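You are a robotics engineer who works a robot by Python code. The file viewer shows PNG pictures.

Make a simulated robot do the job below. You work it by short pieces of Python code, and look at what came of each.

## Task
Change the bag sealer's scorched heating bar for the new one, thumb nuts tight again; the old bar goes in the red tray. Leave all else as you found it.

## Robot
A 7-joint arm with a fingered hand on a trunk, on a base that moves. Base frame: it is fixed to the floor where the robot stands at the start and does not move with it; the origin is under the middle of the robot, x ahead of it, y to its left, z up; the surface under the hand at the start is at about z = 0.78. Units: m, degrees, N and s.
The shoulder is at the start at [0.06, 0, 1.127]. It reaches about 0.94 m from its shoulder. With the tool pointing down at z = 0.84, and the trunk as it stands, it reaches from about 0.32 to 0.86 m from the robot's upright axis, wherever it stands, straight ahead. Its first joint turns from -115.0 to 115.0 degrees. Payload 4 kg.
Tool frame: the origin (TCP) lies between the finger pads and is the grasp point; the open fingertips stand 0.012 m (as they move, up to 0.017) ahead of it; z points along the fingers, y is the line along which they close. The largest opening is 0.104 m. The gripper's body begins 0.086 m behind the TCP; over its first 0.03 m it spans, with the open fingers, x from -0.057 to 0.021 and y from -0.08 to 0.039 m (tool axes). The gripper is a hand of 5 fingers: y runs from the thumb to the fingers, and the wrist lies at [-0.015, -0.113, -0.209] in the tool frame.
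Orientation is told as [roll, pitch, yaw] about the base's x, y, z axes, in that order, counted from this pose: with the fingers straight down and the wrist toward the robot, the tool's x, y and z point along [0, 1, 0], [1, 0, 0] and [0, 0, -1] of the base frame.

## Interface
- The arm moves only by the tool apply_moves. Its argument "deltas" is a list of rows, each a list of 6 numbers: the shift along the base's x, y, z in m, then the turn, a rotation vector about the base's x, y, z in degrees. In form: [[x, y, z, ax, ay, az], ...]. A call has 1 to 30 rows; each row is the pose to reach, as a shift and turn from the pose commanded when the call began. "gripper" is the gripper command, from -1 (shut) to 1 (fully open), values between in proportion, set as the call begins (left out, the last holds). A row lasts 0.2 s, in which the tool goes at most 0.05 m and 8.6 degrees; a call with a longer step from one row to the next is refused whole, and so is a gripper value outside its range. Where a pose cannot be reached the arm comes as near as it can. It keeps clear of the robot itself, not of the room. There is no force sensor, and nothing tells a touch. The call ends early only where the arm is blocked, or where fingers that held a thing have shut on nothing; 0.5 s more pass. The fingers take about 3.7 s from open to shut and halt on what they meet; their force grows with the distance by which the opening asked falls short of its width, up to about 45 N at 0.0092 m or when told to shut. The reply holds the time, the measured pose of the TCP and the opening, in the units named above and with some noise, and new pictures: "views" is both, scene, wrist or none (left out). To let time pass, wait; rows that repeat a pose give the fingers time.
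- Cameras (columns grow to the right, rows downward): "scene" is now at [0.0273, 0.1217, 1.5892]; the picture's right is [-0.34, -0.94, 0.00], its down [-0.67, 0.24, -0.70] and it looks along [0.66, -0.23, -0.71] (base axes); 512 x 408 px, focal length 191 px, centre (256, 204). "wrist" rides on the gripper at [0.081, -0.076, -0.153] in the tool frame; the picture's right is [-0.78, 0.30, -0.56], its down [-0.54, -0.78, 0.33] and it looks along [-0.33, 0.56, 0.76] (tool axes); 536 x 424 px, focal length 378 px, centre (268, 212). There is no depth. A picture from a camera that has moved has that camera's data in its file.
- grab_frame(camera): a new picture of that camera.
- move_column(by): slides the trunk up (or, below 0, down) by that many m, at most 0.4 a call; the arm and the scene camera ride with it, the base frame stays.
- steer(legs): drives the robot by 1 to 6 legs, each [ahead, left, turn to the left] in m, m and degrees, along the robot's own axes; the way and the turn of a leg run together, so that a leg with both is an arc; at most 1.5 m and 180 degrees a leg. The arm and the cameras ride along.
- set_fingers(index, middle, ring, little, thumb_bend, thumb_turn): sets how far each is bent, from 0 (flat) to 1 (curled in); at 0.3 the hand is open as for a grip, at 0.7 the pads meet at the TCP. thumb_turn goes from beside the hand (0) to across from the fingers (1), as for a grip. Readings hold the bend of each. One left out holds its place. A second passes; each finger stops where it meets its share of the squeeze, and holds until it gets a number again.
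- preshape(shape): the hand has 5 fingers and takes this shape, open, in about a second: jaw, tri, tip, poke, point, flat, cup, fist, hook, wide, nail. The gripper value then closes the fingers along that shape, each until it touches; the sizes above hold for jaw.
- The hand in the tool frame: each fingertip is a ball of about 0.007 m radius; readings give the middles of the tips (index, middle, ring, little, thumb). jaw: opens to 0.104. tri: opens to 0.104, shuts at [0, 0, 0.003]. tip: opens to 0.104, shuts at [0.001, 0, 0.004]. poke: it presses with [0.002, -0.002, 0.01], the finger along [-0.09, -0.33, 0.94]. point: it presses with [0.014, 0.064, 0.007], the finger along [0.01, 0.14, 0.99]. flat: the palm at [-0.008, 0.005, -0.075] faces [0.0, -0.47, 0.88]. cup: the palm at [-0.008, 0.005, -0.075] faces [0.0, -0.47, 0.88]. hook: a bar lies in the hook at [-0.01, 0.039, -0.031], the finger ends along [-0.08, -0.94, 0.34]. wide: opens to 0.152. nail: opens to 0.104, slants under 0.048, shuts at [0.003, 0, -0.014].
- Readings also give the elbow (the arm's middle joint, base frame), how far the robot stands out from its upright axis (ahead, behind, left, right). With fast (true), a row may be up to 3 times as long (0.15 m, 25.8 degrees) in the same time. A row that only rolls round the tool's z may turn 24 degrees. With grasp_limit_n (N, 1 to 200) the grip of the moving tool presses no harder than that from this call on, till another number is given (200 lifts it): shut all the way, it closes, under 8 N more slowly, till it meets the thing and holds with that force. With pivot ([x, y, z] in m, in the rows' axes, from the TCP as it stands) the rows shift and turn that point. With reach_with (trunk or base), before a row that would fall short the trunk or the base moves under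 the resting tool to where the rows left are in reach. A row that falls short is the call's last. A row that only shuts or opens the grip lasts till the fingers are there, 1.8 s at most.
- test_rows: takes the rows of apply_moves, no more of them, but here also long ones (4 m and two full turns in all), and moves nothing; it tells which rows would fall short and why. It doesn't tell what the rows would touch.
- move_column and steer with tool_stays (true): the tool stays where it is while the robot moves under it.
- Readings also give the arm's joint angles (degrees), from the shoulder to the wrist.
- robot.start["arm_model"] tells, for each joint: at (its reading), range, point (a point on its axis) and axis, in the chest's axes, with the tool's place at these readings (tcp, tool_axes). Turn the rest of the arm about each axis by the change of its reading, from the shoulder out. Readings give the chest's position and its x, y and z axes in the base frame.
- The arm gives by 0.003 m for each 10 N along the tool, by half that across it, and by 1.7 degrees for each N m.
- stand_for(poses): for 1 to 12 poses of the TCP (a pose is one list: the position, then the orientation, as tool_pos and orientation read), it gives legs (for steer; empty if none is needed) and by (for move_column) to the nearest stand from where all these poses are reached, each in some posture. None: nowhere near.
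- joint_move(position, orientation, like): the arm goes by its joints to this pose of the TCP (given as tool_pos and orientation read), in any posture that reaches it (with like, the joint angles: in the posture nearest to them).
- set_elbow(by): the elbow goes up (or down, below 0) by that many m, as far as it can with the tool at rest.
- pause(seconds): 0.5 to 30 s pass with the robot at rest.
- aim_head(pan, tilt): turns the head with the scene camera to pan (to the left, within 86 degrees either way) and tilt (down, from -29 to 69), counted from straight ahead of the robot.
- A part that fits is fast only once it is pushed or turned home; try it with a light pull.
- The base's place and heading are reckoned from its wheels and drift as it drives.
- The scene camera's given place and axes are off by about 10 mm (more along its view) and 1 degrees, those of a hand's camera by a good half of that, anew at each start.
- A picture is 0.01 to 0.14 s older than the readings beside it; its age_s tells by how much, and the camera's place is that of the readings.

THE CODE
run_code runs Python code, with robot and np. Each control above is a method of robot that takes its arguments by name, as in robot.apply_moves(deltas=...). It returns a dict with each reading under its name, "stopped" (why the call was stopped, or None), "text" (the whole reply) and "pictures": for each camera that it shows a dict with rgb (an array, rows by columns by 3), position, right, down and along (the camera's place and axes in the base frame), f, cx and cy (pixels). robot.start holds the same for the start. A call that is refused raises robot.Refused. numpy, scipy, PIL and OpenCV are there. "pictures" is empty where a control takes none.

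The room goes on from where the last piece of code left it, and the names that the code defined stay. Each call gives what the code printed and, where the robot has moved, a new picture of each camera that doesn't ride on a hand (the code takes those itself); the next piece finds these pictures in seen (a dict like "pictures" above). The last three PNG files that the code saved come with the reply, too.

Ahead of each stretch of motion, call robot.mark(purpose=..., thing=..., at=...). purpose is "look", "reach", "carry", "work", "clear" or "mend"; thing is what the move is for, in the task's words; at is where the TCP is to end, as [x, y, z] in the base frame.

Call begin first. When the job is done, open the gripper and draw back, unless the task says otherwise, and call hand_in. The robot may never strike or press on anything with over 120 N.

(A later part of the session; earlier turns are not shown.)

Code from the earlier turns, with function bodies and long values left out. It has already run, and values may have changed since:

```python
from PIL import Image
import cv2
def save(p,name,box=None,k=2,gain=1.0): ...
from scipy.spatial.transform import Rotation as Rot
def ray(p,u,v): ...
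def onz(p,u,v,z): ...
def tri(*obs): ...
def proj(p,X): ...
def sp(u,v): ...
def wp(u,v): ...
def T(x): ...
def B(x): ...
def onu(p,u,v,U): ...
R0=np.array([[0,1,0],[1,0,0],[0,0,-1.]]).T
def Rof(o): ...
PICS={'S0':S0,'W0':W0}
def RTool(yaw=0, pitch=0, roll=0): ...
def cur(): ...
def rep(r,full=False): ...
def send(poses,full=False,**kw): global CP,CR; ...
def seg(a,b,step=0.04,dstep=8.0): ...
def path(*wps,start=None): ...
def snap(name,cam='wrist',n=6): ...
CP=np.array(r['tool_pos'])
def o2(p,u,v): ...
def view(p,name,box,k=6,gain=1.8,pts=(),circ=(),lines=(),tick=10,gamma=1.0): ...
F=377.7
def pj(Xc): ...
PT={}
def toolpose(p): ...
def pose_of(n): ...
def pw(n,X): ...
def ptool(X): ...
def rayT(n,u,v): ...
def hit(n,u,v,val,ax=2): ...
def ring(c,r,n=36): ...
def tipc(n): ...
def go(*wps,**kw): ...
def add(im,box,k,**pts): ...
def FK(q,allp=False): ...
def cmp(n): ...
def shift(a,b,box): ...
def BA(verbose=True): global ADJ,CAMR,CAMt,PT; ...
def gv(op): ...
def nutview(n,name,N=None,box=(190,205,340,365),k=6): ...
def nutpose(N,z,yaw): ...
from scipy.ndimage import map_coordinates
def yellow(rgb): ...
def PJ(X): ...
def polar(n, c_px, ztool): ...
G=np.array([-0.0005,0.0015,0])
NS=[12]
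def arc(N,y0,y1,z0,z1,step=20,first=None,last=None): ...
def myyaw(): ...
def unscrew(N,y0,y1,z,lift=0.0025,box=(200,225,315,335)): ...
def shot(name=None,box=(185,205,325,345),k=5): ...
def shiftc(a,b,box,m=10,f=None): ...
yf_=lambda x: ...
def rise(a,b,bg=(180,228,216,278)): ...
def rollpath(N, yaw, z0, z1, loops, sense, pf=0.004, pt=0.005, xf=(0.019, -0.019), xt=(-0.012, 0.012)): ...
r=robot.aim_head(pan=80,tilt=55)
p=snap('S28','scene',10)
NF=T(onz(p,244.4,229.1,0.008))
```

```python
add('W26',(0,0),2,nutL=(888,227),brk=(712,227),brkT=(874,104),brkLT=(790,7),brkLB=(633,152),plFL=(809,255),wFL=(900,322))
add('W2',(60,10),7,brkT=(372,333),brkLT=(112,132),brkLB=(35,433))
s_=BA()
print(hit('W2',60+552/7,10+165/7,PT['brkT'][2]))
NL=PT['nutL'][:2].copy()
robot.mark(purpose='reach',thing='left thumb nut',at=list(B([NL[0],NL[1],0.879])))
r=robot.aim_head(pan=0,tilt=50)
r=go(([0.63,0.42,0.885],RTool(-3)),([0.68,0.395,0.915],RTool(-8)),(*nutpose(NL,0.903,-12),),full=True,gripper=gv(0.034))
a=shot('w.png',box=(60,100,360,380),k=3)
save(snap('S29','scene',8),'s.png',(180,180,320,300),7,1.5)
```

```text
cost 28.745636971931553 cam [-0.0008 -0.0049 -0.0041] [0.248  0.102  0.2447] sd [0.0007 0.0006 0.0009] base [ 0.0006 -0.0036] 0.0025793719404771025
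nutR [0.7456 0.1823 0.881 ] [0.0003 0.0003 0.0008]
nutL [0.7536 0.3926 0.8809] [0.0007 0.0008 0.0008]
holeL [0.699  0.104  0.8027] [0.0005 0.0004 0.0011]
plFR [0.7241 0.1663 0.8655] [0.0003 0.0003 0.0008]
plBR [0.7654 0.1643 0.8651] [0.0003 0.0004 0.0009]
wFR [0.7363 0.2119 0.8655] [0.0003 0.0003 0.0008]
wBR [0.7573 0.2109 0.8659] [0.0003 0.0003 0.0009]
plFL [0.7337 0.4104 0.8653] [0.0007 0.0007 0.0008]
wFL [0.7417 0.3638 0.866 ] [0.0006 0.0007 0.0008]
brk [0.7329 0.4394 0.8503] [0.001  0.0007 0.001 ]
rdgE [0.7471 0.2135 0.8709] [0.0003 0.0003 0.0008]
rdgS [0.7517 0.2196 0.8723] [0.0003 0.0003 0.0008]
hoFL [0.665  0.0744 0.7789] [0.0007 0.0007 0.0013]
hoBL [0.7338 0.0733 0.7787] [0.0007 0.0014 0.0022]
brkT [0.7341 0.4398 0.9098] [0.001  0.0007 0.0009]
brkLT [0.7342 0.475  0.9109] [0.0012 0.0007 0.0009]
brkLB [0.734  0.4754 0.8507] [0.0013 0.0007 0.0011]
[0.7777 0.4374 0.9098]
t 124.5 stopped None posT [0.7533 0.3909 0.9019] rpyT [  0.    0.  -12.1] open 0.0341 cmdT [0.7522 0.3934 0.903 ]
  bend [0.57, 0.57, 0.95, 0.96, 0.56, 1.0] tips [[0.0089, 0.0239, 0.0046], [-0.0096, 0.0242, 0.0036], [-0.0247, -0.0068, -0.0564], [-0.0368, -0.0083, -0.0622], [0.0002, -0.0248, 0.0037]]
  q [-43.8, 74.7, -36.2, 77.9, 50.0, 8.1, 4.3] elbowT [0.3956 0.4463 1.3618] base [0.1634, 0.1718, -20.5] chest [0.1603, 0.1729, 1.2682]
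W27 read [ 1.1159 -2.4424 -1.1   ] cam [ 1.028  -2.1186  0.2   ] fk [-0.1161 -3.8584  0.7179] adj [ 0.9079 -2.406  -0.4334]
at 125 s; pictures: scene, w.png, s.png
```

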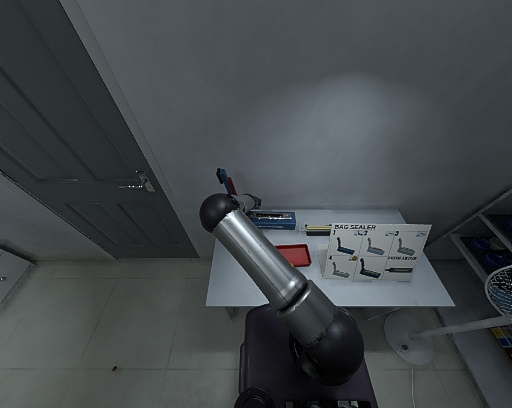

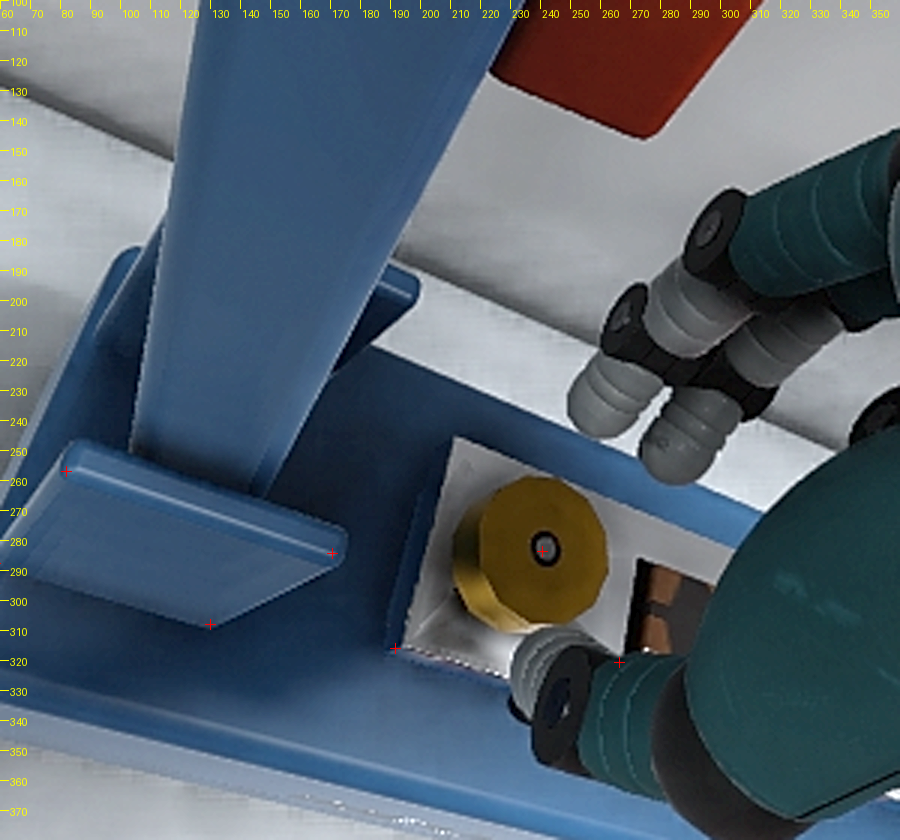

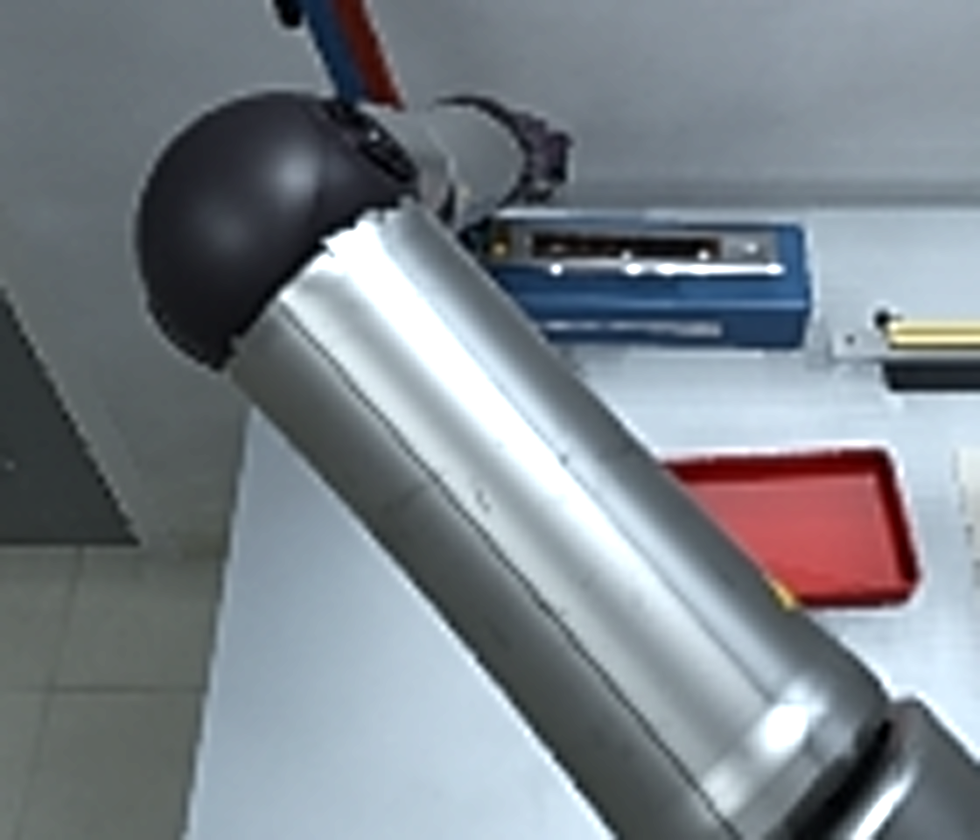

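```python
add('W27',(60,100),3,nutL=(546,548),brk=(210,625),brkT=(335,556),brkLT=(68,465),plFL=(402,646),plBL=(455,435),wBL=(637,556))
add('W26',(0,0),2,plBL=(824,185))
s_=BA(False);print(PT['nutL'],PT['nutR']);cmp('W27')
def resync(d):
    global CP
    CP=CP+B(np.array(d)*1e-3)
resync([0.7,-2.2,-0.3])
NL=PT['nutL'][:2].copy()
r=go((*nutpose(NL,0.884,-12),0.012),(*nutpose(NL,0.8787,-12),0.004),full=True)
a=shot()
robot.mark(purpose='work',thing='left thumb nut (unscrew)',at=list(B([NL[0],NL[1],0.879])))
r=send([nutpose(NL,0.8787,-12)]*2,gripper=gv(0.012),grasp_limit_n=22,full=True)
b=shot()
Image.fromarray(np.hstack([a,b])).save('w.png')
```

```text
cost 33.54744282318704 cam [-0.0008 -0.0049 -0.0038] [0.2493 0.149  0.2955] sd [0.0006 0.0005 0.0009] base [ 0.0005 -0.0035] 0.011968769533354379
[0.754  0.3923 0.881 ] [0.7456 0.1823 0.8811]
W27 read [ 1.1159 -2.4424 -1.1   ] cam [ 1.028  -2.1186  0.2   ] fk [-0.1161 -3.8584  0.7179] adj [ 0.7749 -2.4125 -0.8515]
t 125.8 stopped None posT [0.7516 0.3927 0.8789] rpyT [ -0.1   0.  -12.1] open 0.0345 cmdT [0.7526 0.3931 0.8787]
  bend [0.57, 0.57, 0.95, 0.96, 0.56, 1.0] tips [[0.0089, 0.0239, 0.0046], [-0.0096, 0.0242, 0.0036], [-0.0247, -0.0068, -0.0564], [-0.0368, -0.0083, -0.0622], [0.0002, -0.0248, 0.0037]]
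  q [-43.2, 77.6, -35.0, 76.2, 50.3, 6.4, 4.9] elbowT [0.4001 0.4457 1.3436] base [0.1634, 0.1718, -20.5] chest [0.1603, 0.1729, 1.2683]
W28 read [-1.0325 -0.3756  0.2   ] cam [-2.2566 -0.1462 -1.    ] fk [-1.8756 -2.2862  0.9456] adj [-1.7812 -0.3878 -0.3723]
t 127.1 stopped None posT [0.7519 0.3931 0.8787] rpyT [  0.    0.  -12.1] open 0.025 cmdT [0.7526 0.3931 0.8787]
  bend [0.62, 0.62, 1.0, 1.0, 0.61, 1.0] tips [[0.0091, 0.0182, 0.0029], [-0.0081, 0.02, 0.0033], [-0.0247, -0.006, -0.0635], [-0.0359, -0.007, -0.0681], [-0.0001, -0.0163, 0.0015]]
  q [-43.3, 77.6, -35.0, 76.2, 50.3, 6.4, 5.0] elbowT [0.3994 0.4474 1.3445] base [0.1634, 0.1718, -20.5] chest [0.1606, 0.1729, 1.2682]
W29 read [-0.725  -0.0509  0.    ] cam [-1.9491  0.1785 -1.3   ] fk [-2.1499 -1.1809  0.961 ] adj [-1.455   0.0068 -0.6588]
at 127 s; pictures: scene, w.png
```

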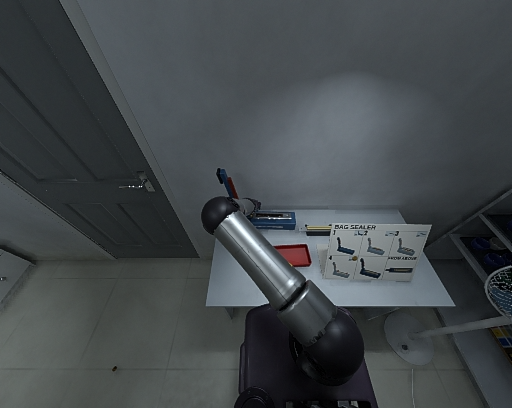

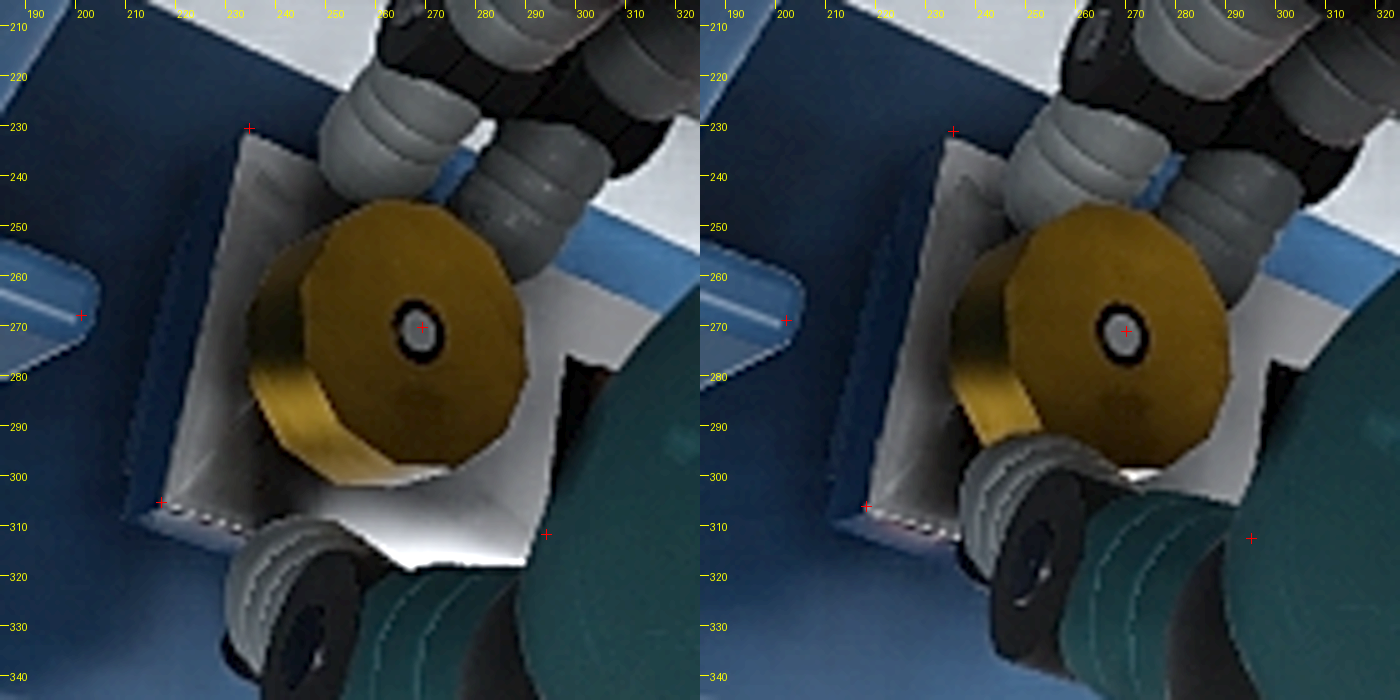

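```python
add('W28',(185,205),5,nutL=(419,331),plFL=(163,507),plBL=(245,134),wBL=(565,354))
resync([-1.0,0,0])
r=send(arc(NL,-12,35,0.8787,0.879,12,first=[3,7],last=[6]),full=True)
a=shot('w.png',box=(140,110,400,360),k=4)
def phases(ns,zt=-0.002):
    ims=[]
    for n,c in ns:
        _,im=polar(n,c,zt)
        im=np.clip(255*(np.clip(im,0,255)/255)**0.8*2.2,0,255).astype(np.uint8);im=cv2.resize(im,None,fx=3,fy=2);im[:10,::90]=(255,0,0);im[-2:]=255;ims.append(im)
    Image.fromarray(np.vstack(ims)).save('w2.png')
def hole(n,c0=(269,273),rad=11):
    a=PICS[n]['rgb'].astype(float);yy,xx=np.mgrid[:424,:536]+0.5;c=np.array(c0,float)
    ch=a[...,0]-a[...,2]
    for rr in (rad+3,rad,9):
        m=(xx-c[0])**2+(yy-c[1])**2<rr*rr;ref=np.percentile(ch[m],70)
        w_=np.clip((0.75*ref-ch)/(0.3*ref),0,1)*m;c=np.array([(w_*xx).sum(),(w_*yy).sum()])/w_.sum()
    return c
print(hole('W29'),hole('W30'));phases([(n,hole(n)) for n in('W29','W30')])
```

```text
t 128.9 stopped None posT [0.7519 0.3916 0.8791] rpyT [-0.2  0.  35.1] open 0.0227 cmdT [0.7525 0.3919 0.879 ]
  bend [0.62, 0.62, 1.0, 1.0, 0.61, 1.0] tips [[0.0084, 0.0176, 0.0043], [-0.0088, 0.0184, 0.002], [-0.0245, -0.0031, -0.066], [-0.0368, -0.0051, -0.0708], [-0.0001, -0.0163, 0.0015]]
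  q [3.2, 74.1, 22.8, 74.9, -0.4, 1.3, -37.9] elbowT [0.484  0.1947 1.3635] base [0.1633, 0.1718, -20.5] chest [0.1607, 0.1722, 1.2654]
W30 read [-0.5638 -0.2857  0.1   ] cam [-2.5198 -1.7104 -0.9   ] fk [-0.729  -1.0625  1.0813] adj [-1.3548 -1.0196 -0.2636]
[269.5005 272.2627] [270.2098 273.2197]
at 129 s; pictures: scene, w.png, w2.png
```

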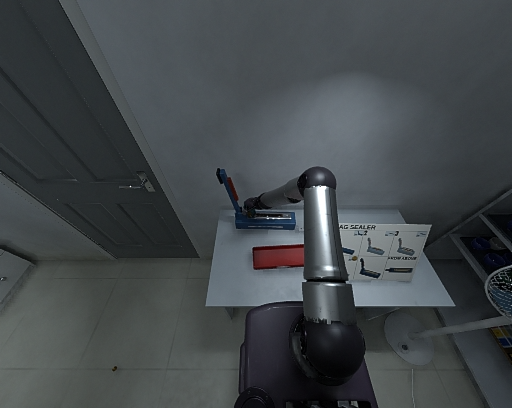

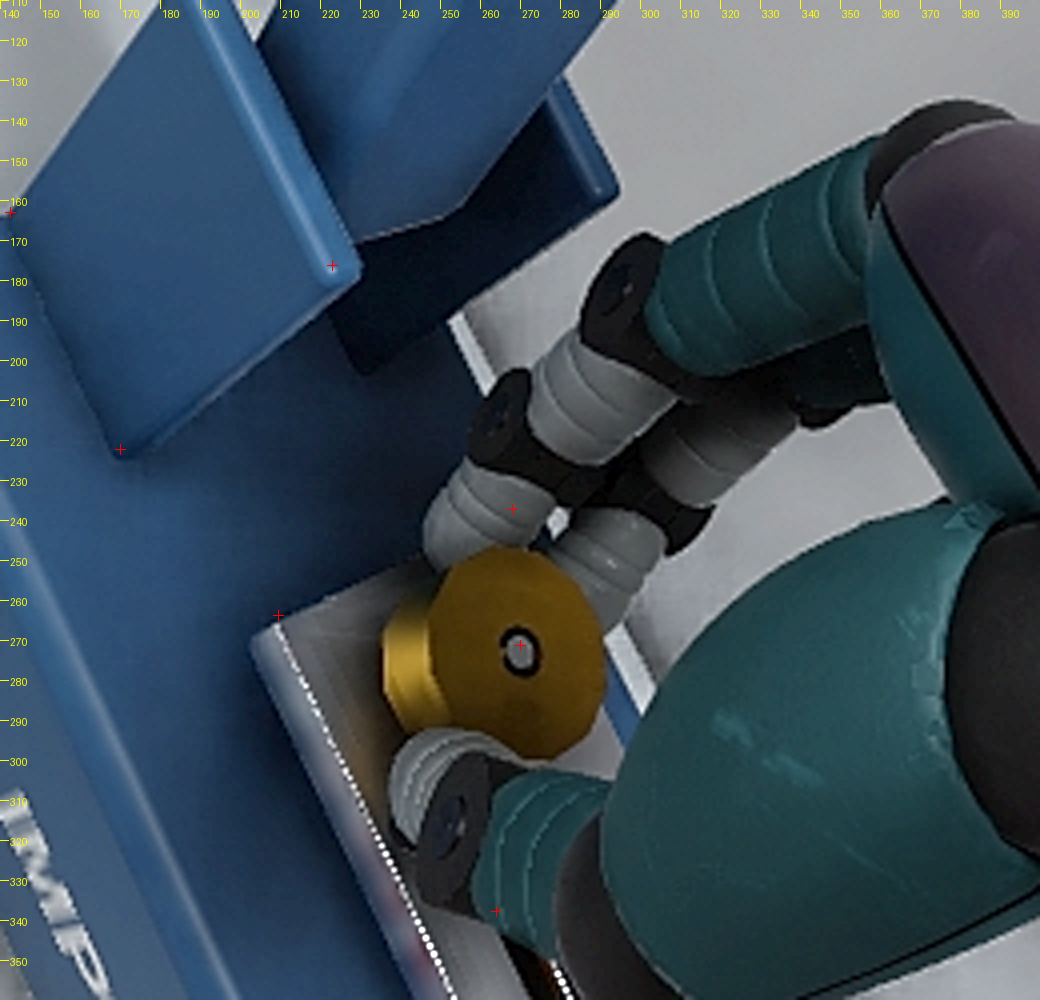

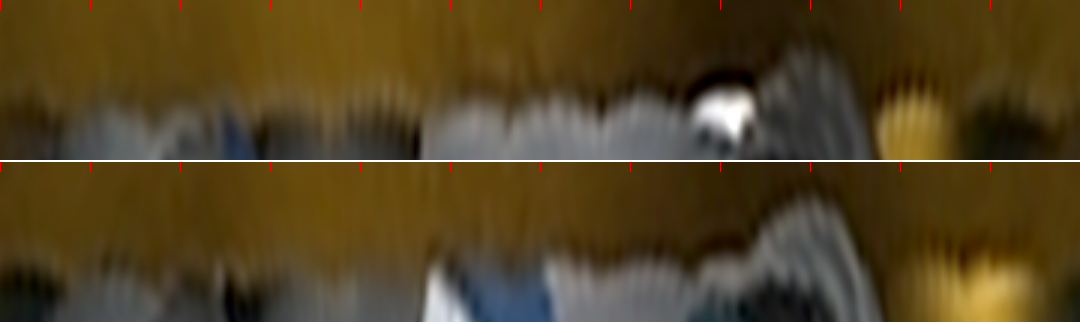

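```python
r=send([nutpose(NL,0.8795,35)],gripper=gv(0.031))
r=send(arc(NL,35,-12,0.8795,0.879,16,last=[10,5]))
r=send([nutpose(NL,0.879,-12)],gripper=gv(0.012),grasp_limit_n=14)
r=send(arc(NL,-12,35,0.879,0.8792,16,first=[8],last=[7]))
r=send([nutpose(NL,0.8797,35)],gripper=gv(0.036))
r=send(arc(NL,35,0,0.8797,0.8795,16,last=[5]),full=True)
a=shot()
def rollpath(N,yaw,z0,z1,loops,sense,pf=0.004,pt=0.0045,xf=(0.018,-0.016),xt=(-0.012,0.012)):
    # sense +1: nut turns counter-clockwise (off), -1: clockwise (on)
    yf,yt=0.0257,-0.026;df,dt=0.0199-pf,0.0212-pt
    fs=[(x,yf-np.sqrt(df**2-(abs(x)-0.009)**2)) for x in (xf[0],0.009,0,-0.009,xf[1])]
    ts=[(x,yt+np.sqrt(dt**2-x*x)) for x in np.linspace(xt[0],xt[1],4)]
    loop=fs+ts if sense>0 else fs[::-1]+ts[::-1]
    cs=loop*loops+[(loop[-1][0]*0.7,0),tuple(G[:2])];R=RTool(yaw)
    return [(np.array([N[0],N[1],z0+(z1-z0)*k/len(cs)])-R@np.array([c[0],c[1],0]),R) for k,c in enumerate(cs,1)]
r=send(rollpath(NL,0,0.8798,0.8808,3,+1),full=True)
b=shot();Image.fromarray(np.hstack([a,b])).save('w.png')
```

```text
t 130.2 stopped None posT [0.7521 0.3912 0.8794] rpyT [-0.1  0.  35. ] open 0.0308 cmdT [0.7525 0.3919 0.8795]
t 131.8 stopped None posT [0.7526 0.3929 0.8786] rpyT [ -0.2   0.1 -12.3] open 0.0307 cmdT [0.7526 0.3931 0.879 ]
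t 133.2 stopped None posT [0.7534 0.394  0.8791] rpyT [ -0.2   0.  -12.3] open 0.0179 cmdT [0.7526 0.3931 0.879 ]
t 134.6 stopped None posT [0.7533 0.392  0.8797] rpyT [-0.2  0.  34.7] open 0.0184 cmdT [0.7525 0.3919 0.8792]
t 136.1 stopped None posT [0.7524 0.3912 0.8794] rpyT [ 0.   0.2 34.7] open 0.0372 cmdT [0.7525 0.3919 0.8797]
t 137.3 stopped None posT [0.7528 0.392  0.8795] rpyT [ 0.   0.  -0.1] open 0.0368 cmdT [0.7525 0.3928 0.8795]
  bend [0.56, 0.56, 0.95, 0.96, 0.55, 1.0] tips [[0.0091, 0.0251, 0.004], [-0.0088, 0.0253, 0.0041], [-0.025, -0.0072, -0.0558], [-0.0376, -0.0082, -0.0619], [-0.0005, -0.0264, 0.0031]]
  q [-28.9, 71.4, -15.4, 78.0, 36.2, -3.0, -8.8] elbowT [0.4422 0.3735 1.3821] base [0.1634, 0.1718, -20.5] chest [0.1592, 0.1733, 1.2687]
W31 read [ 0.3262 -0.8005  0.    ] cam [-0.0179  0.7677 -0.5   ] fk [-1.2141 -1.3526  1.0826] adj [ 0.1337 -0.1526 -0.1879]
t 143.7 stopped None posT [0.7533 0.3921 0.8816] rpyT [ 0.   0.1 -0.1] open 0.036 cmdT [0.7525 0.3928 0.8808]
  bend [0.56, 0.56, 0.95, 0.96, 0.57, 1.0] tips [[0.0091, 0.0251, 0.004], [-0.0088, 0.0253, 0.0041], [-0.025, -0.0072, -0.0558], [-0.0376, -0.0082, -0.0619], [-0.0005, -0.0264, 0.0031]]
  q [-29.1, 71.2, -15.8, 77.9, 37.1, -2.6, -9.3] elbowT [0.4422 0.3771 1.381 ] base [0.1634, 0.1718, -20.5] chest [0.1594, 0.1734, 1.2687]
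W32 read [ 0.8303 -0.7235  0.8   ] cam [-0.1202 -0.1208  0.2   ] fk [ 0.3425 -1.3912  2.5701] adj [ 0.2274 -0.4693  0.4617]
at 144 s; pictures: scene, w.png
```

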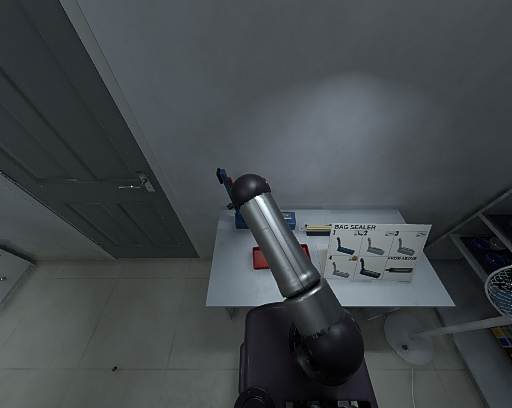

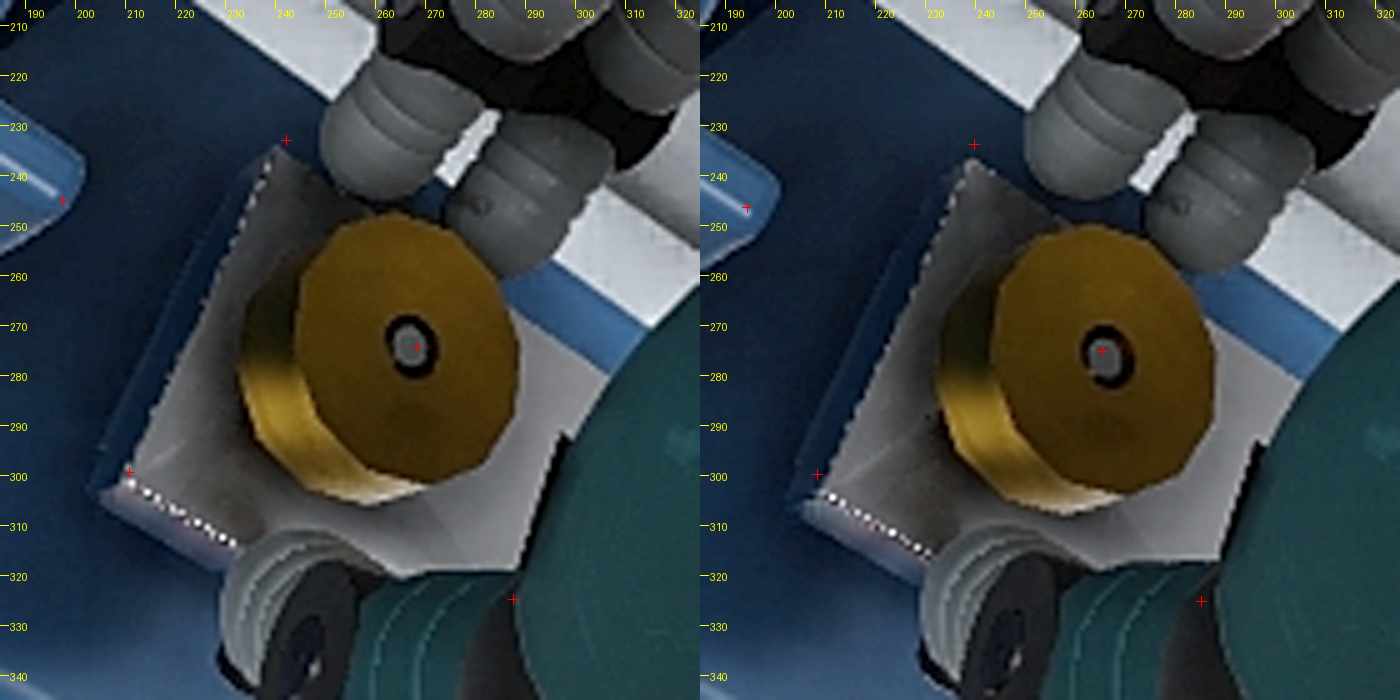

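```python
def cpose(N,z,c,yaw=0):
    R=RTool(yaw);return (np.array([N[0],N[1],z])-R@np.array([c[0],c[1],0]),R)
def fy(x,pf): return 0.0255-np.sqrt((0.0199-pf)**2-(abs(x)-0.009)**2)
def ty(x,pt): return -0.026+np.sqrt((0.0212-pt)**2-x*x)
r=send([cpose(NL,0.880,c) for c in [(0.016,0.006),(0.018,fy(0.018,0.005)),(0.0135,fy(0.0135,0.005)),(0.009,fy(0.009,0.005))]],full=True)
a=shot()
r=send([cpose(NL,0.880,(x,fy(x,0.005))) for x in (0.0045,0,-0.0045,-0.009)],full=True)
b=shot();Image.fromarray(np.hstack([a,b])).save('w.png')
```

```text
t 144.8 stopped None posT [0.746  0.3824 0.8814] rpyT [ 0.1 -0.1 -0.2] open 0.0361 cmdT [0.7434 0.3833 0.88  ]
  bend [0.54, 0.56, 0.95, 0.96, 0.57, 1.0] tips [[0.0088, 0.0278, 0.0043], [-0.0088, 0.0253, 0.0041], [-0.025, -0.0072, -0.0558], [-0.0376, -0.0082, -0.0619], [-0.0005, -0.0264, 0.0031]]
  q [-26.8, 69.9, -12.9, 80.9, 35.3, -5.5, -10.2] elbowT [0.4412 0.3604 1.39  ] base [0.1634, 0.1718, -20.5] chest [0.1595, 0.173, 1.2688]
W33 read [ 2.6027 -0.9141  1.4   ] cam [ 0.9693 -1.9434  0.    ] fk [-0.6778 -2.2935  1.739 ] adj [ 1.7413 -1.549   0.7415]
t 146.2 stopped None posT [0.7444 0.4003 0.881 ] rpyT [ 0.1 -0.2 -0.2] open 0.0354 cmdT [0.7434 0.4013 0.88  ]
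  bend [0.6, 0.54, 0.95, 0.96, 0.57, 1.0] tips [[0.0083, 0.02, 0.003], [-0.0097, 0.0282, 0.0051], [-0.025, -0.0072, -0.0558], [-0.0376, -0.0082, -0.0619], [-0.0005, -0.0264, 0.0031]]
  q [-30.6, 70.9, -15.9, 79.4, 37.7, -3.8, -8.8] elbowT [0.4362 0.3807 1.3828] base [0.1634, 0.1719, -20.5] chest [0.1597, 0.1731, 1.2687]
W34 read [ 0.9742 -0.9901  1.    ] cam [ 0.1692 -1.0795 -0.2   ] fk [ 0.0631 -1.6243  1.9117] adj [ 0.8038 -1.0992  0.55  ]
at 146 s; pictures: scene, w.png
```

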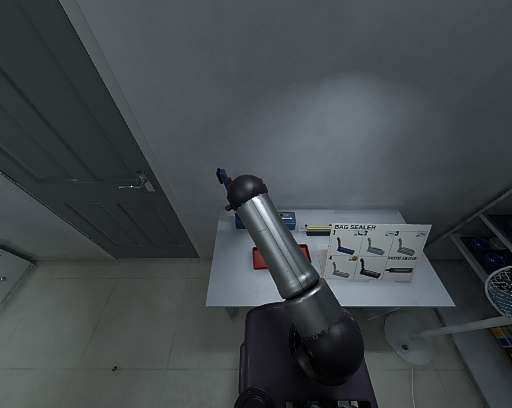

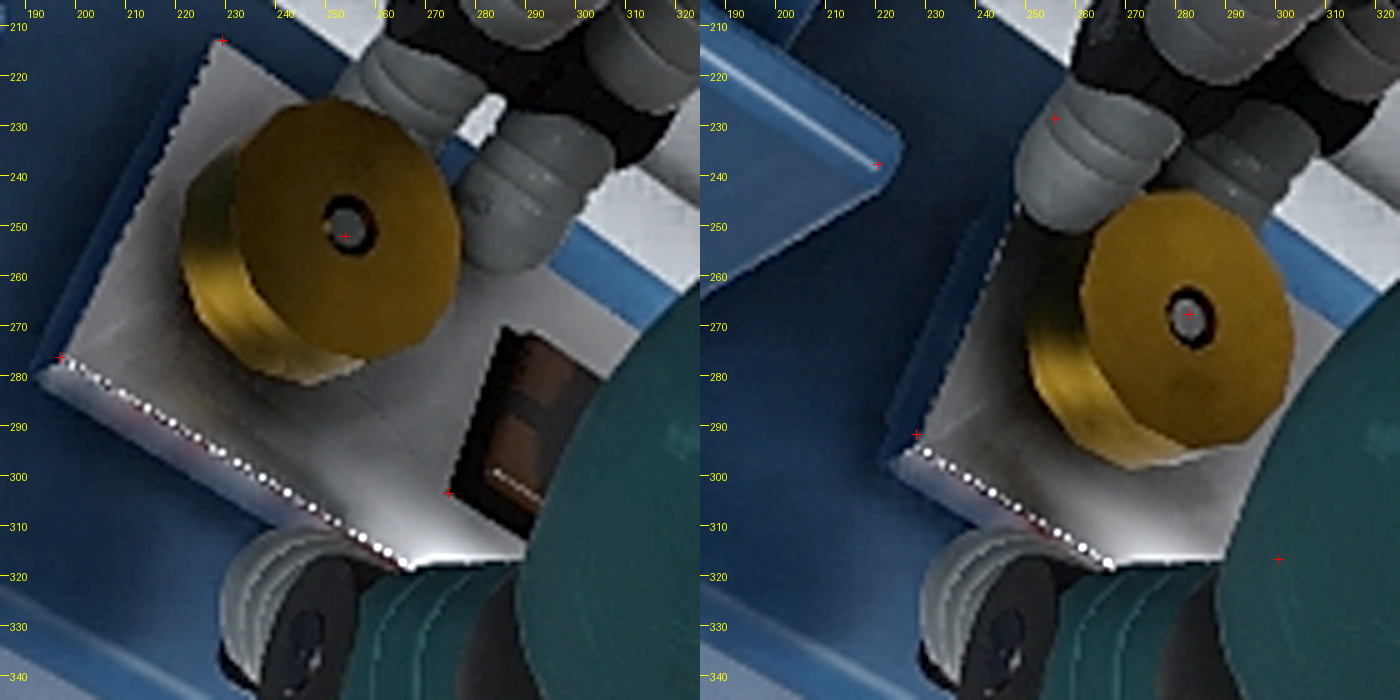

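```python
def phase(n,c,ztop,sect=None):
    p,R=pose_of(n);zt=p[2]-ztop
    cc,im=polar(n,c,zt);ch=im[...,0]-im[...,2]
    inside=ch[:15].mean(0);outside=ch[-6:].mean(0);ok=(outside<0.35*inside)&(inside>0.5*np.median(inside))
    if sect: ok&=(np.arange(360)>=sect[0])&(np.arange(360)<=sect[1])
    rad=0.011+0.00005*np.clip((ch-outside)/(inside-outside+1e-6),0,1).sum(0)
    an=np.radians(np.arange(360.))[ok];A=np.stack([np.cos(12*an),np.sin(12*an),an*0+1,np.cos(an),np.sin(an),np.cos(2*an),np.sin(2*an)],1)
    x=np.linalg.lstsq(A,rad[ok],rcond=None)[0];ph=np.degrees(np.arctan2(x[1],x[0]))/12%30
    yaw=Rot.from_matrix(R@R0.T).as_euler('xyz',degrees=True)[2]
    return dict(tool=round(ph,1),world=round((yaw+90-ph)%30,1),amp=round(1e3*np.hypot(x[0],x[1]),2),n=int(ok.sum()),r=round(1e3*rad[ok].mean(),2))
for n,c in [('W5',(263,279)),('W6',(269,277)),('W7',(268,276)),('W8',(269,274)),('W9',(269,274)),('W28',(269,271)),('W29',(269,272)),('W30',(270,273)),('W31',(267,274)),('W32',(266,276)),('W33',(255,250)),('W34',(283,268))]:
    h=hole(n,c);print(n,h,phase(n,h,0.8812))
for n,c in [('W19',(269,273)),('W20',(268,275)),('W21',(264,275)),('W22',(267,276)),('W23',(266,277)),('W24',(268,273))]:
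    h=hole(n,c);print(n,h,phase(n,h,0.8852))
```

```text
W5 [263.0802 279.4941] {'tool': np.float64(16.4), 'world': np.float64(28.9), 'amp': np.float64(0.1), 'n': 243, 'r': np.float64(13.68)}
W6 [268.8133 277.9275] {'tool': np.float64(17.1), 'world': np.float64(28.2), 'amp': np.float64(0.14), 'n': 242, 'r': np.float64(13.66)}
W7 [268.478  276.2451] {'tool': np.float64(16.5), 'world': np.float64(28.9), 'amp': np.float64(0.06), 'n': 277, 'r': np.float64(13.56)}
W8 [268.8044 273.9714] {'tool': np.float64(22.6), 'world': np.float64(22.7), 'amp': np.float64(0.12), 'n': 228, 'r': np.float64(13.66)}
W9 [270.1409 273.4356] {'tool': np.float64(19.5), 'world': np.float64(5.5), 'amp': np.float64(0.16), 'n': 225, 'r': np.float64(13.63)}
W28 [268.7142 271.6218] {'tool': np.float64(18.5), 'world': np.float64(29.4), 'amp': np.float64(0.15), 'n': 276, 'r': np.float64(13.62)}
W29 [269.5005 272.2627] {'tool': np.float64(20.5), 'world': np.float64(27.3), 'amp': np.float64(0.14), 'n': 266, 'r': np.float64(13.54)}
W30 [270.2098 273.2197] {'tool': np.float64(22.0), 'world': np.float64(13.1), 'amp': np.float64(0.14), 'n': 286, 'r': np.float64(13.55)}
W31 [267.388  274.4725] {'tool': np.float64(2.5), 'world': np.float64(27.4), 'amp': np.float64(0.1), 'n': 284, 'r': np.float64(13.58)}
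W32 [266.5931 276.5351] {'tool': np.float64(2.3), 'world': np.float64(27.6), 'amp': np.float64(0.12), 'n': 285, 'r': np.float64(13.66)}
W33 [255.0684 249.9785] {'tool': np.float64(1.0), 'world': np.float64(28.6), 'amp': np.float64(0.16), 'n': 258, 'r': np.float64(13.68)}
W34 [283.2851 268.843 ] {'tool': np.float64(12.2), 'world': np.float64(17.6), 'amp': np.float64(0.15), 'n': 292, 'r': np.float64(13.69)}
W19 [269.4179 273.5287] {'tool': np.float64(9.9), 'world': np.float64(15.3), 'amp': np.float64(0.14), 'n': 241, 'r': np.float64(13.66)}
W20 [267.9399 275.5649] {'tool': np.float64(13.5), 'world': np.float64(16.6), 'amp': np.float64(0.13), 'n': 249, 'r': np.float64(13.74)}
W21 [264.4482 275.2896] {'tool': np.float64(13.7), 'world': np.float64(16.4), 'amp': np.float64(0.15), 'n': 248, 'r': np.float64(13.69)}
W22 [267.2673 276.4599] {'tool': np.float64(8.1), 'world': np.float64(22.0), 'amp': np.float64(0.15), 'n': 248, 'r': np.float64(13.6)}
W23 [265.8649 276.9925] {'tool': np.float64(3.9), 'world': np.float64(26.1), 'amp': np.float64(0.14), 'n': 248, 'r': np.float64(13.55)}
W24 [268.4413 273.4769] {'tool': np.float64(4.1), 'world': np.float64(26.0), 'amp': np.float64(0.08), 'n': 237, 'r': np.float64(13.52)}
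at 146 s; pictures: none, as the robot has not moved
```

```python
def studdepth(n,c,ztop):
    p,R=pose_of(n);zt=p[2]-ztop;h=hole(n,c)
    d=CAMR@np.array([(h[0]-268)/F,(h[1]-212)/F,1]);c0=CAMt+d*(zt-CAMt[2])/d[2]
    g=np.linspace(-0.0045,0.0045,91);gx,gy=np.meshgrid(g,g)
    X=c0+np.stack([gx.ravel(),gy.ravel(),0*gx.ravel()],1);uv=PJ(X)-0.5
    im=np.stack([map_coordinates(PICS[n]['rgb'][...,k].astype(float),[uv[:,1],uv[:,0]],order=3) for k in range(3)],1).reshape(91,91,3)
    lum=im@[0.4,0.5,0.1];rr=np.hypot(gx,gy);out=np.median(lum[rr>0.004]);dark=lum.min();st=np.median(lum[rr<0.001])
    from scipy.ndimage import label,binary_fill_holes
    L,_=label(lum>(out+dark)/2);H=binary_fill_holes(L!=L[0,0])
    L,_=label((lum>(st+dark)/2)&H);S=L==L[45,45]
    o=np.array([gx[S].mean()-gx[H].mean(),gy[S].mean()-gy[H].mean()]);k=-d[:2]/d[2]
    return round(1e3*o@k/(k@k),2),round(0.2*np.sqrt(H.sum()/np.pi),2),round(0.2*np.sqrt(S.sum()/np.pi),2)
for n,c in [('W5',(263,279)),('W6',(269,277)),('W7',(268,276)),('W8',(269,274)),('W9',(269,274)),('W10',(269,274)),('W11',(269,274)),('W12',(269,274)),('W13',(269,274)),('W28',(269,271)),('W29',(269,272)),('W30',(270,273)),('W31',(267,274)),('W32',(266,276)),('W33',(255,250)),('W34',(283,268))]:
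    print(n,studdepth(n,c,0.8812))
```

```text
W5 (np.float64(0.54), np.float64(4.08), np.float64(10.08))
W6 (np.float64(0.35), np.float64(4.12), np.float64(10.27))
W7 (np.float64(0.69), np.float64(4.04), np.float64(10.27))
W8 (np.float64(0.34), np.float64(4.43), np.float64(10.27))
W9 (np.float64(0.48), np.float64(4.69), np.float64(10.27))
W10 (np.float64(0.43), np.float64(6.4), np.float64(4.35))
W11 (np.float64(0.41), np.float64(6.39), np.float64(4.23))
W12 (np.float64(0.72), np.float64(4.84), np.float64(10.27))
W13 (np.float64(1.15), np.float64(4.93), np.float64(10.27))
W28 (np.float64(0.19), np.float64(4.2), np.float64(10.27))
W29 (np.float64(0.01), np.float64(6.29), np.float64(4.32))
W30 (np.float64(0.31), np.float64(4.27), np.float64(10.27))
W31 (np.float64(0.48), np.float64(4.43), np.float64(10.27))
W32 (np.float64(0.59), np.float64(4.61), np.float64(10.27))
W33 (np.float64(0.63), np.float64(4.54), np.float64(10.27))
W34 (np.float64(0.73), np.float64(4.69), np.float64(10.27))
at 146 s; pictures: none, as the robot has not moved
```

```python
def fpass(s,pf=0.0055):
    xs=[0.018,0.012,0.006,0,-0.006,-0.012,-0.017][::s];return [(x,fy(x,pf)) for x in xs]
def tpass(s,pt=0.006):
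    xs=[-0.012,-0.0075,-0.0025,0.0025,0.0075,0.012][::s];return [(x,ty(x,pt)) for x in xs]
def chain(*ps):
    out=[]
    for p_ in ps:
        if out: out.append(tuple(0.25*np.array(out[-1])+0.75*np.array(p_[0])))
        out+=p_
    return out
cs=chain(fpass(1)[-2:],tpass(1),fpass(1),tpass(1))+[(0.009,-0.001),tuple(G[:2])]
r=send([cpose(NL,0.8803,c) for c in cs],full=True)
a=shot('w.png');n='W%d'%NS[0];print(studdepth(n,(267,275),0.882),phase(n,hole(n,(267,275)),0.882))
```

```text
t 152.1 stopped None posT [0.7536 0.394  0.8811] rpyT [ 0.  -0.1 -0.1] open 0.036 cmdT [0.7525 0.3928 0.8803]
  bend [0.57, 0.56, 0.95, 0.96, 0.55, 1.0] tips [[0.0082, 0.024, 0.0041], [-0.0082, 0.0249, 0.0042], [-0.025, -0.0072, -0.0558], [-0.0376, -0.0082, -0.0619], [-0.0001, -0.0247, 0.0017]]
  q [-28.8, 71.0, -15.2, 78.1, 41.8, -2.9, -14.4] elbowT [0.44   0.3711 1.38  ] base [0.1634, 0.1718, -20.5] chest [0.1594, 0.1732, 1.2687]
W35 read [1.0945 1.1818 0.8   ] cam [0.3666 0.5884 0.9   ] fk [-0.6376 -0.8737  3.2731] adj [0.719  0.8121 0.8829]
(np.float64(0.86), np.float64(5.12), np.float64(10.17)) {'tool': np.float64(14.8), 'world': np.float64(15.0), 'amp': np.float64(0.19), 'n': 290, 'r': np.float64(13.62)}
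at 152 s; pictures: scene, w.png
```

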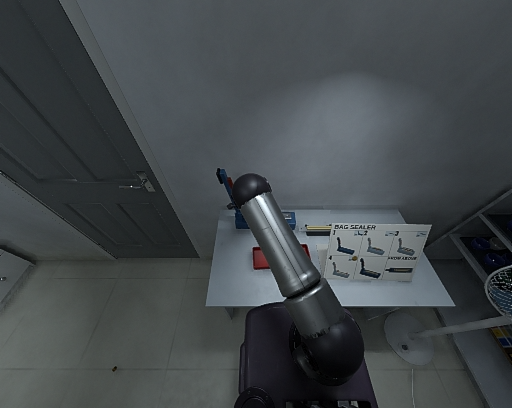

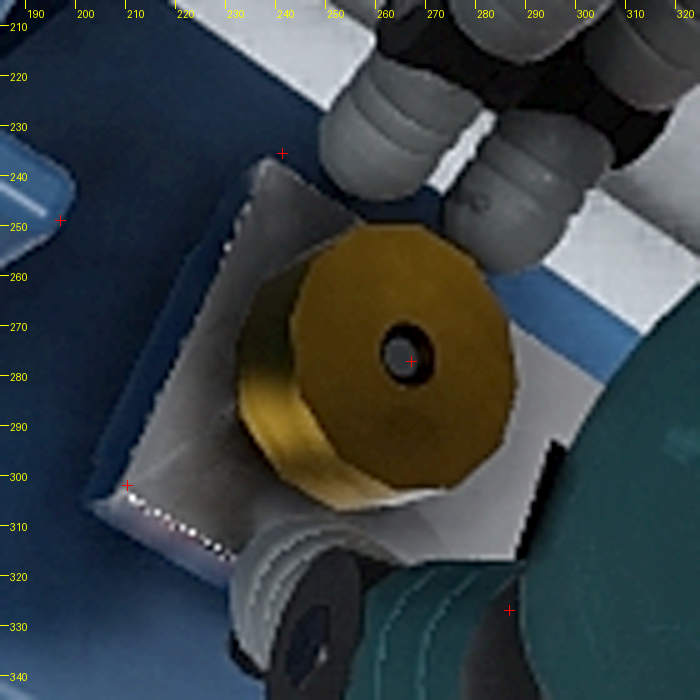

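```python
def spin(N,z0,z1,s,loops=2,yaw=0):
    ps=[fpass(s),tpass(s)]*loops
    cs=chain(*ps);cs=cs+[tuple(0.5*np.array(cs[-1])+[0,0.004]),tuple(G[:2])]
    poses=[cpose(N,z0+(z1-z0)*k/len(cs),c,yaw) for k,c in enumerate(cs,1)]
    m=int(np.ceil(len(poses)/30));cut=np.array_split(np.arange(len(poses)),m)
    for ix in cut:
        r=send([poses[i] for i in ix]);assert not r['stopped']
    return r
r=spin(NL,0.880,0.882,1,loops=3)
b=shot();n='W%d'%NS[0];Image.fromarray(np.hstack([a,b])).save('w.png')
def riseL(n,ref='W32'):
    d=hole(n,(267,275))-hole(ref,(267,275))-shiftc(ref,n,(200,285,226,314));d2=hole(n,(267,275))-hole(ref,(267,275))-shiftc(ref,n,(183,230,206,258))
    return d,d2,round(0.26+float(d@[1.12,-0.42]/(1.12**2+0.42**2)),2)
print(riseL('W35'),riseL(n))
```

```text
t 157.3 stopped None posT [0.7636 0.4045 0.8802] rpyT [ 0.   0.  -0.1] open 0.0364 cmdT [0.7631 0.4056 0.881 ]
t 162.5 stopped None posT [0.7531 0.3921 0.883 ] rpyT [ 0.  -0.1 -0.1] open 0.0332 cmdT [0.7525 0.3928 0.882 ]
W36 read [ 0.6081 -0.6979  1.    ] cam [-0.9832  0.2036 -0.5   ] fk [-1.2433 -0.7652  0.3219] adj [-0.1636 -0.3     0.2899]
(array([ 0.1104, -0.3824]), array([ 0.8604, -0.2574]), 0.46) (array([ 1.1274, -0.8045]), array([ 1.3774, -0.3045]), 1.38)
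at 163 s; pictures: scene, w.png
```

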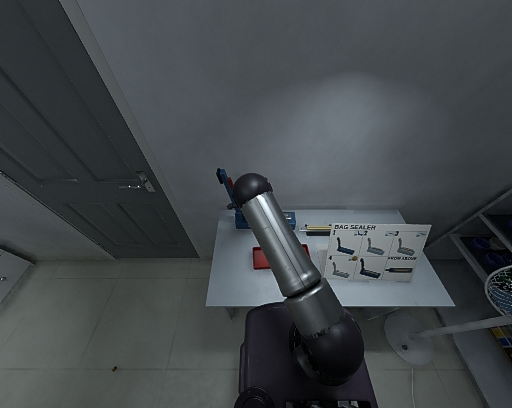

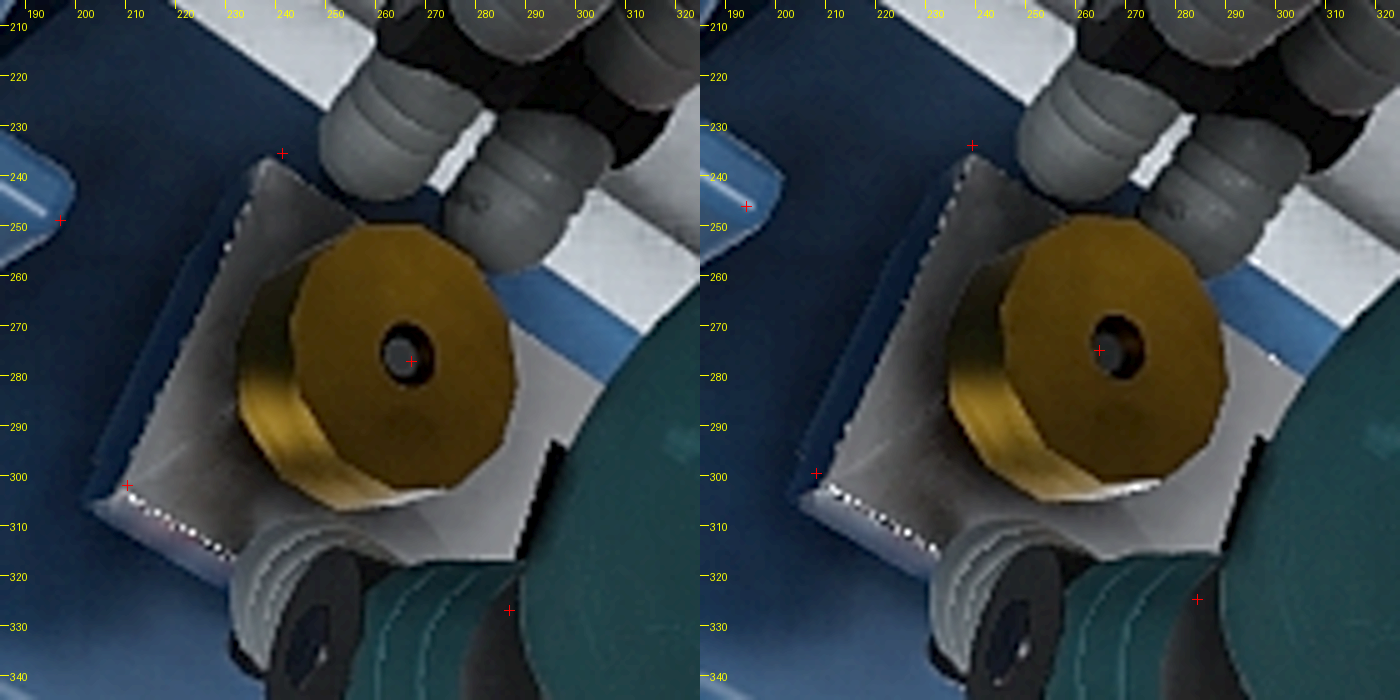

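```python
def fy(x,pf): return 0.0255-np.sqrt(0.018**2-(abs(x)-0.009)**2)+pf-0.0019
def ty(x,pt): return -0.026+np.sqrt(0.018**2-x*x)-(pt-0.0032)
def fpass(s,pf=0.007):
    xs=[0.018,0.012,0.006,0,-0.006,-0.012,-0.017][::s];return [(x,fy(x,pf)) for x in xs]
def tpass(s,pt=0.007):
    xs=[-0.012,-0.0075,-0.0025,0.0025,0.0075,0.012][::s];return [(x,ty(x,pt)) for x in xs]
r=spin(NL,0.881,0.8825,1,loops=3)
a=b;b=shot();n='W%d'%NS[0];Image.fromarray(np.hstack([a,b])).save('w.png');print(riseL(n))
```

```text
t 167.7 stopped None posT [0.7627 0.4051 0.8828] rpyT [ 0.   0.  -0.1] open 0.035 cmdT [0.7627 0.4056 0.8817]
t 172.8 stopped None posT [0.7523 0.3933 0.8837] rpyT [ 0.  -0.2 -0.1] open 0.0361 cmdT [0.7525 0.3928 0.8825]
W37 read [-0.1526  0.5151  1.2   ] cam [-1.0174  0.2975 -0.3   ] fk [-0.9762  0.1176  0.5632] adj [-0.481   0.2937  0.5615]
(array([ 2.4684, -0.1886]), array([ 1.9684, -0.9386]), 2.25)
at 173 s; pictures: scene, w.png
```

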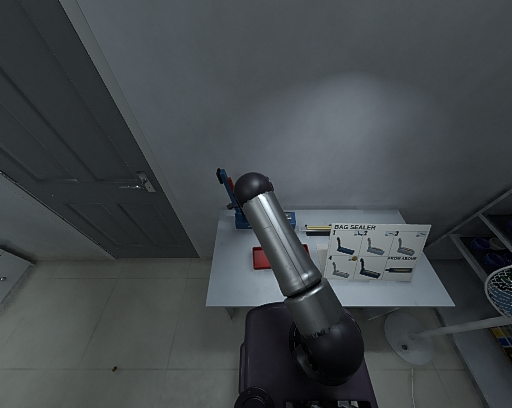

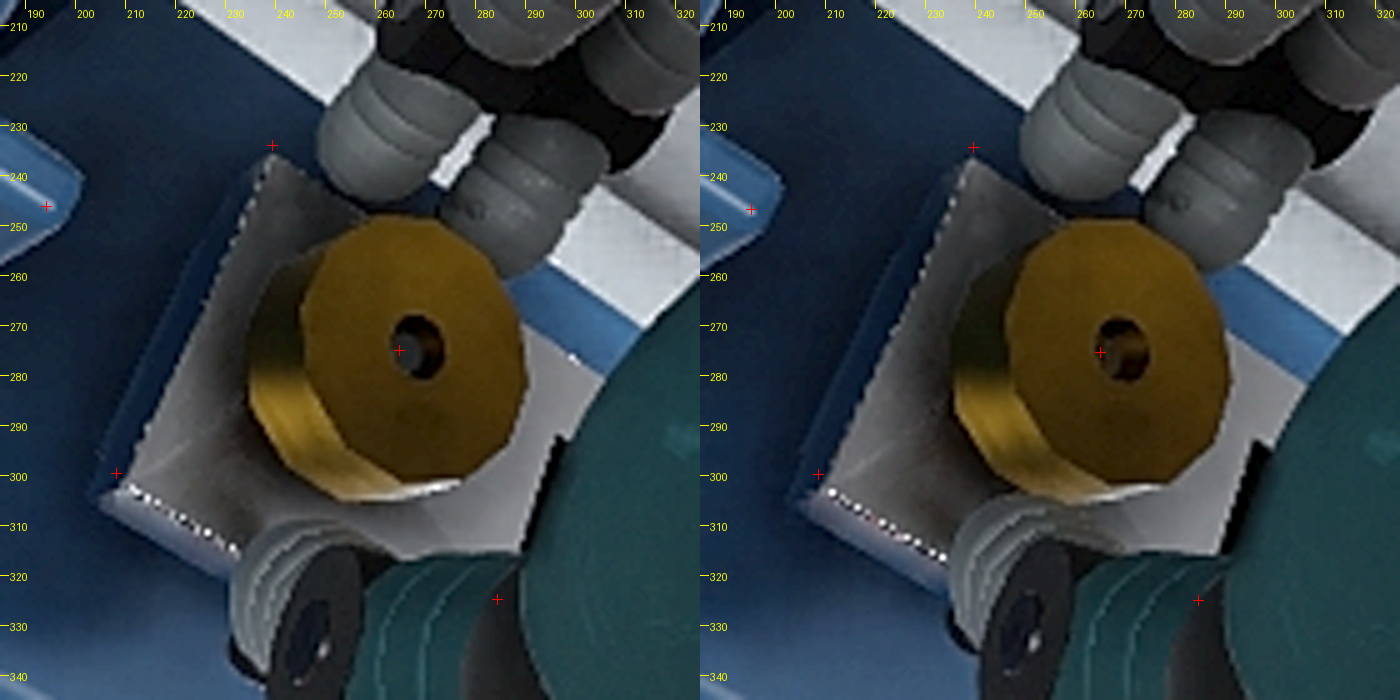

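```python
r=spin(NL,0.882,0.8835,1,loops=4)
a=b;b=shot();n='W%d'%NS[0];Image.fromarray(np.hstack([a,b])).save('w.png');print(riseL(n))
ims=[view(PICS[k],None,(254,260,284,290),10,3.0,gamma=0.7) for k in ('W15','W16','W17','W18','W19','W20','W23','W36','W37',n)]
Image.fromarray(np.vstack([np.hstack(ims[:5]),np.hstack(ims[5:])])).save('w2.png')
```

```text
t 177.6 stopped None posT [0.7423 0.4035 0.8829] rpyT [-0.1 -0.2 -0.3] open 0.0363 cmdT [0.7411 0.4043 0.8825]
t 182.3 stopped None posT [0.7646 0.3944 0.8845] rpyT [ 0.   0.1 -0.1] open 0.0373 cmdT [0.766  0.3948 0.883 ]
t 187.0 stopped None posT [0.7538 0.3925 0.883 ] rpyT [ 0.   0.  -0.1] open 0.0348 cmdT [0.7525 0.3928 0.8835]
W38 read [ 1.3257 -0.3303 -0.5   ] cam [-0.5137  1.5451 -1.8   ] fk [-0.6334 -1.0629  0.9802] adj [ 0.2866  0.5625 -1.1854]
(array([ 3.69  , -1.1607]), array([ 3.315 , -1.2857]), 3.49)
at 187 s; pictures: scene, w.png, w2.png
```

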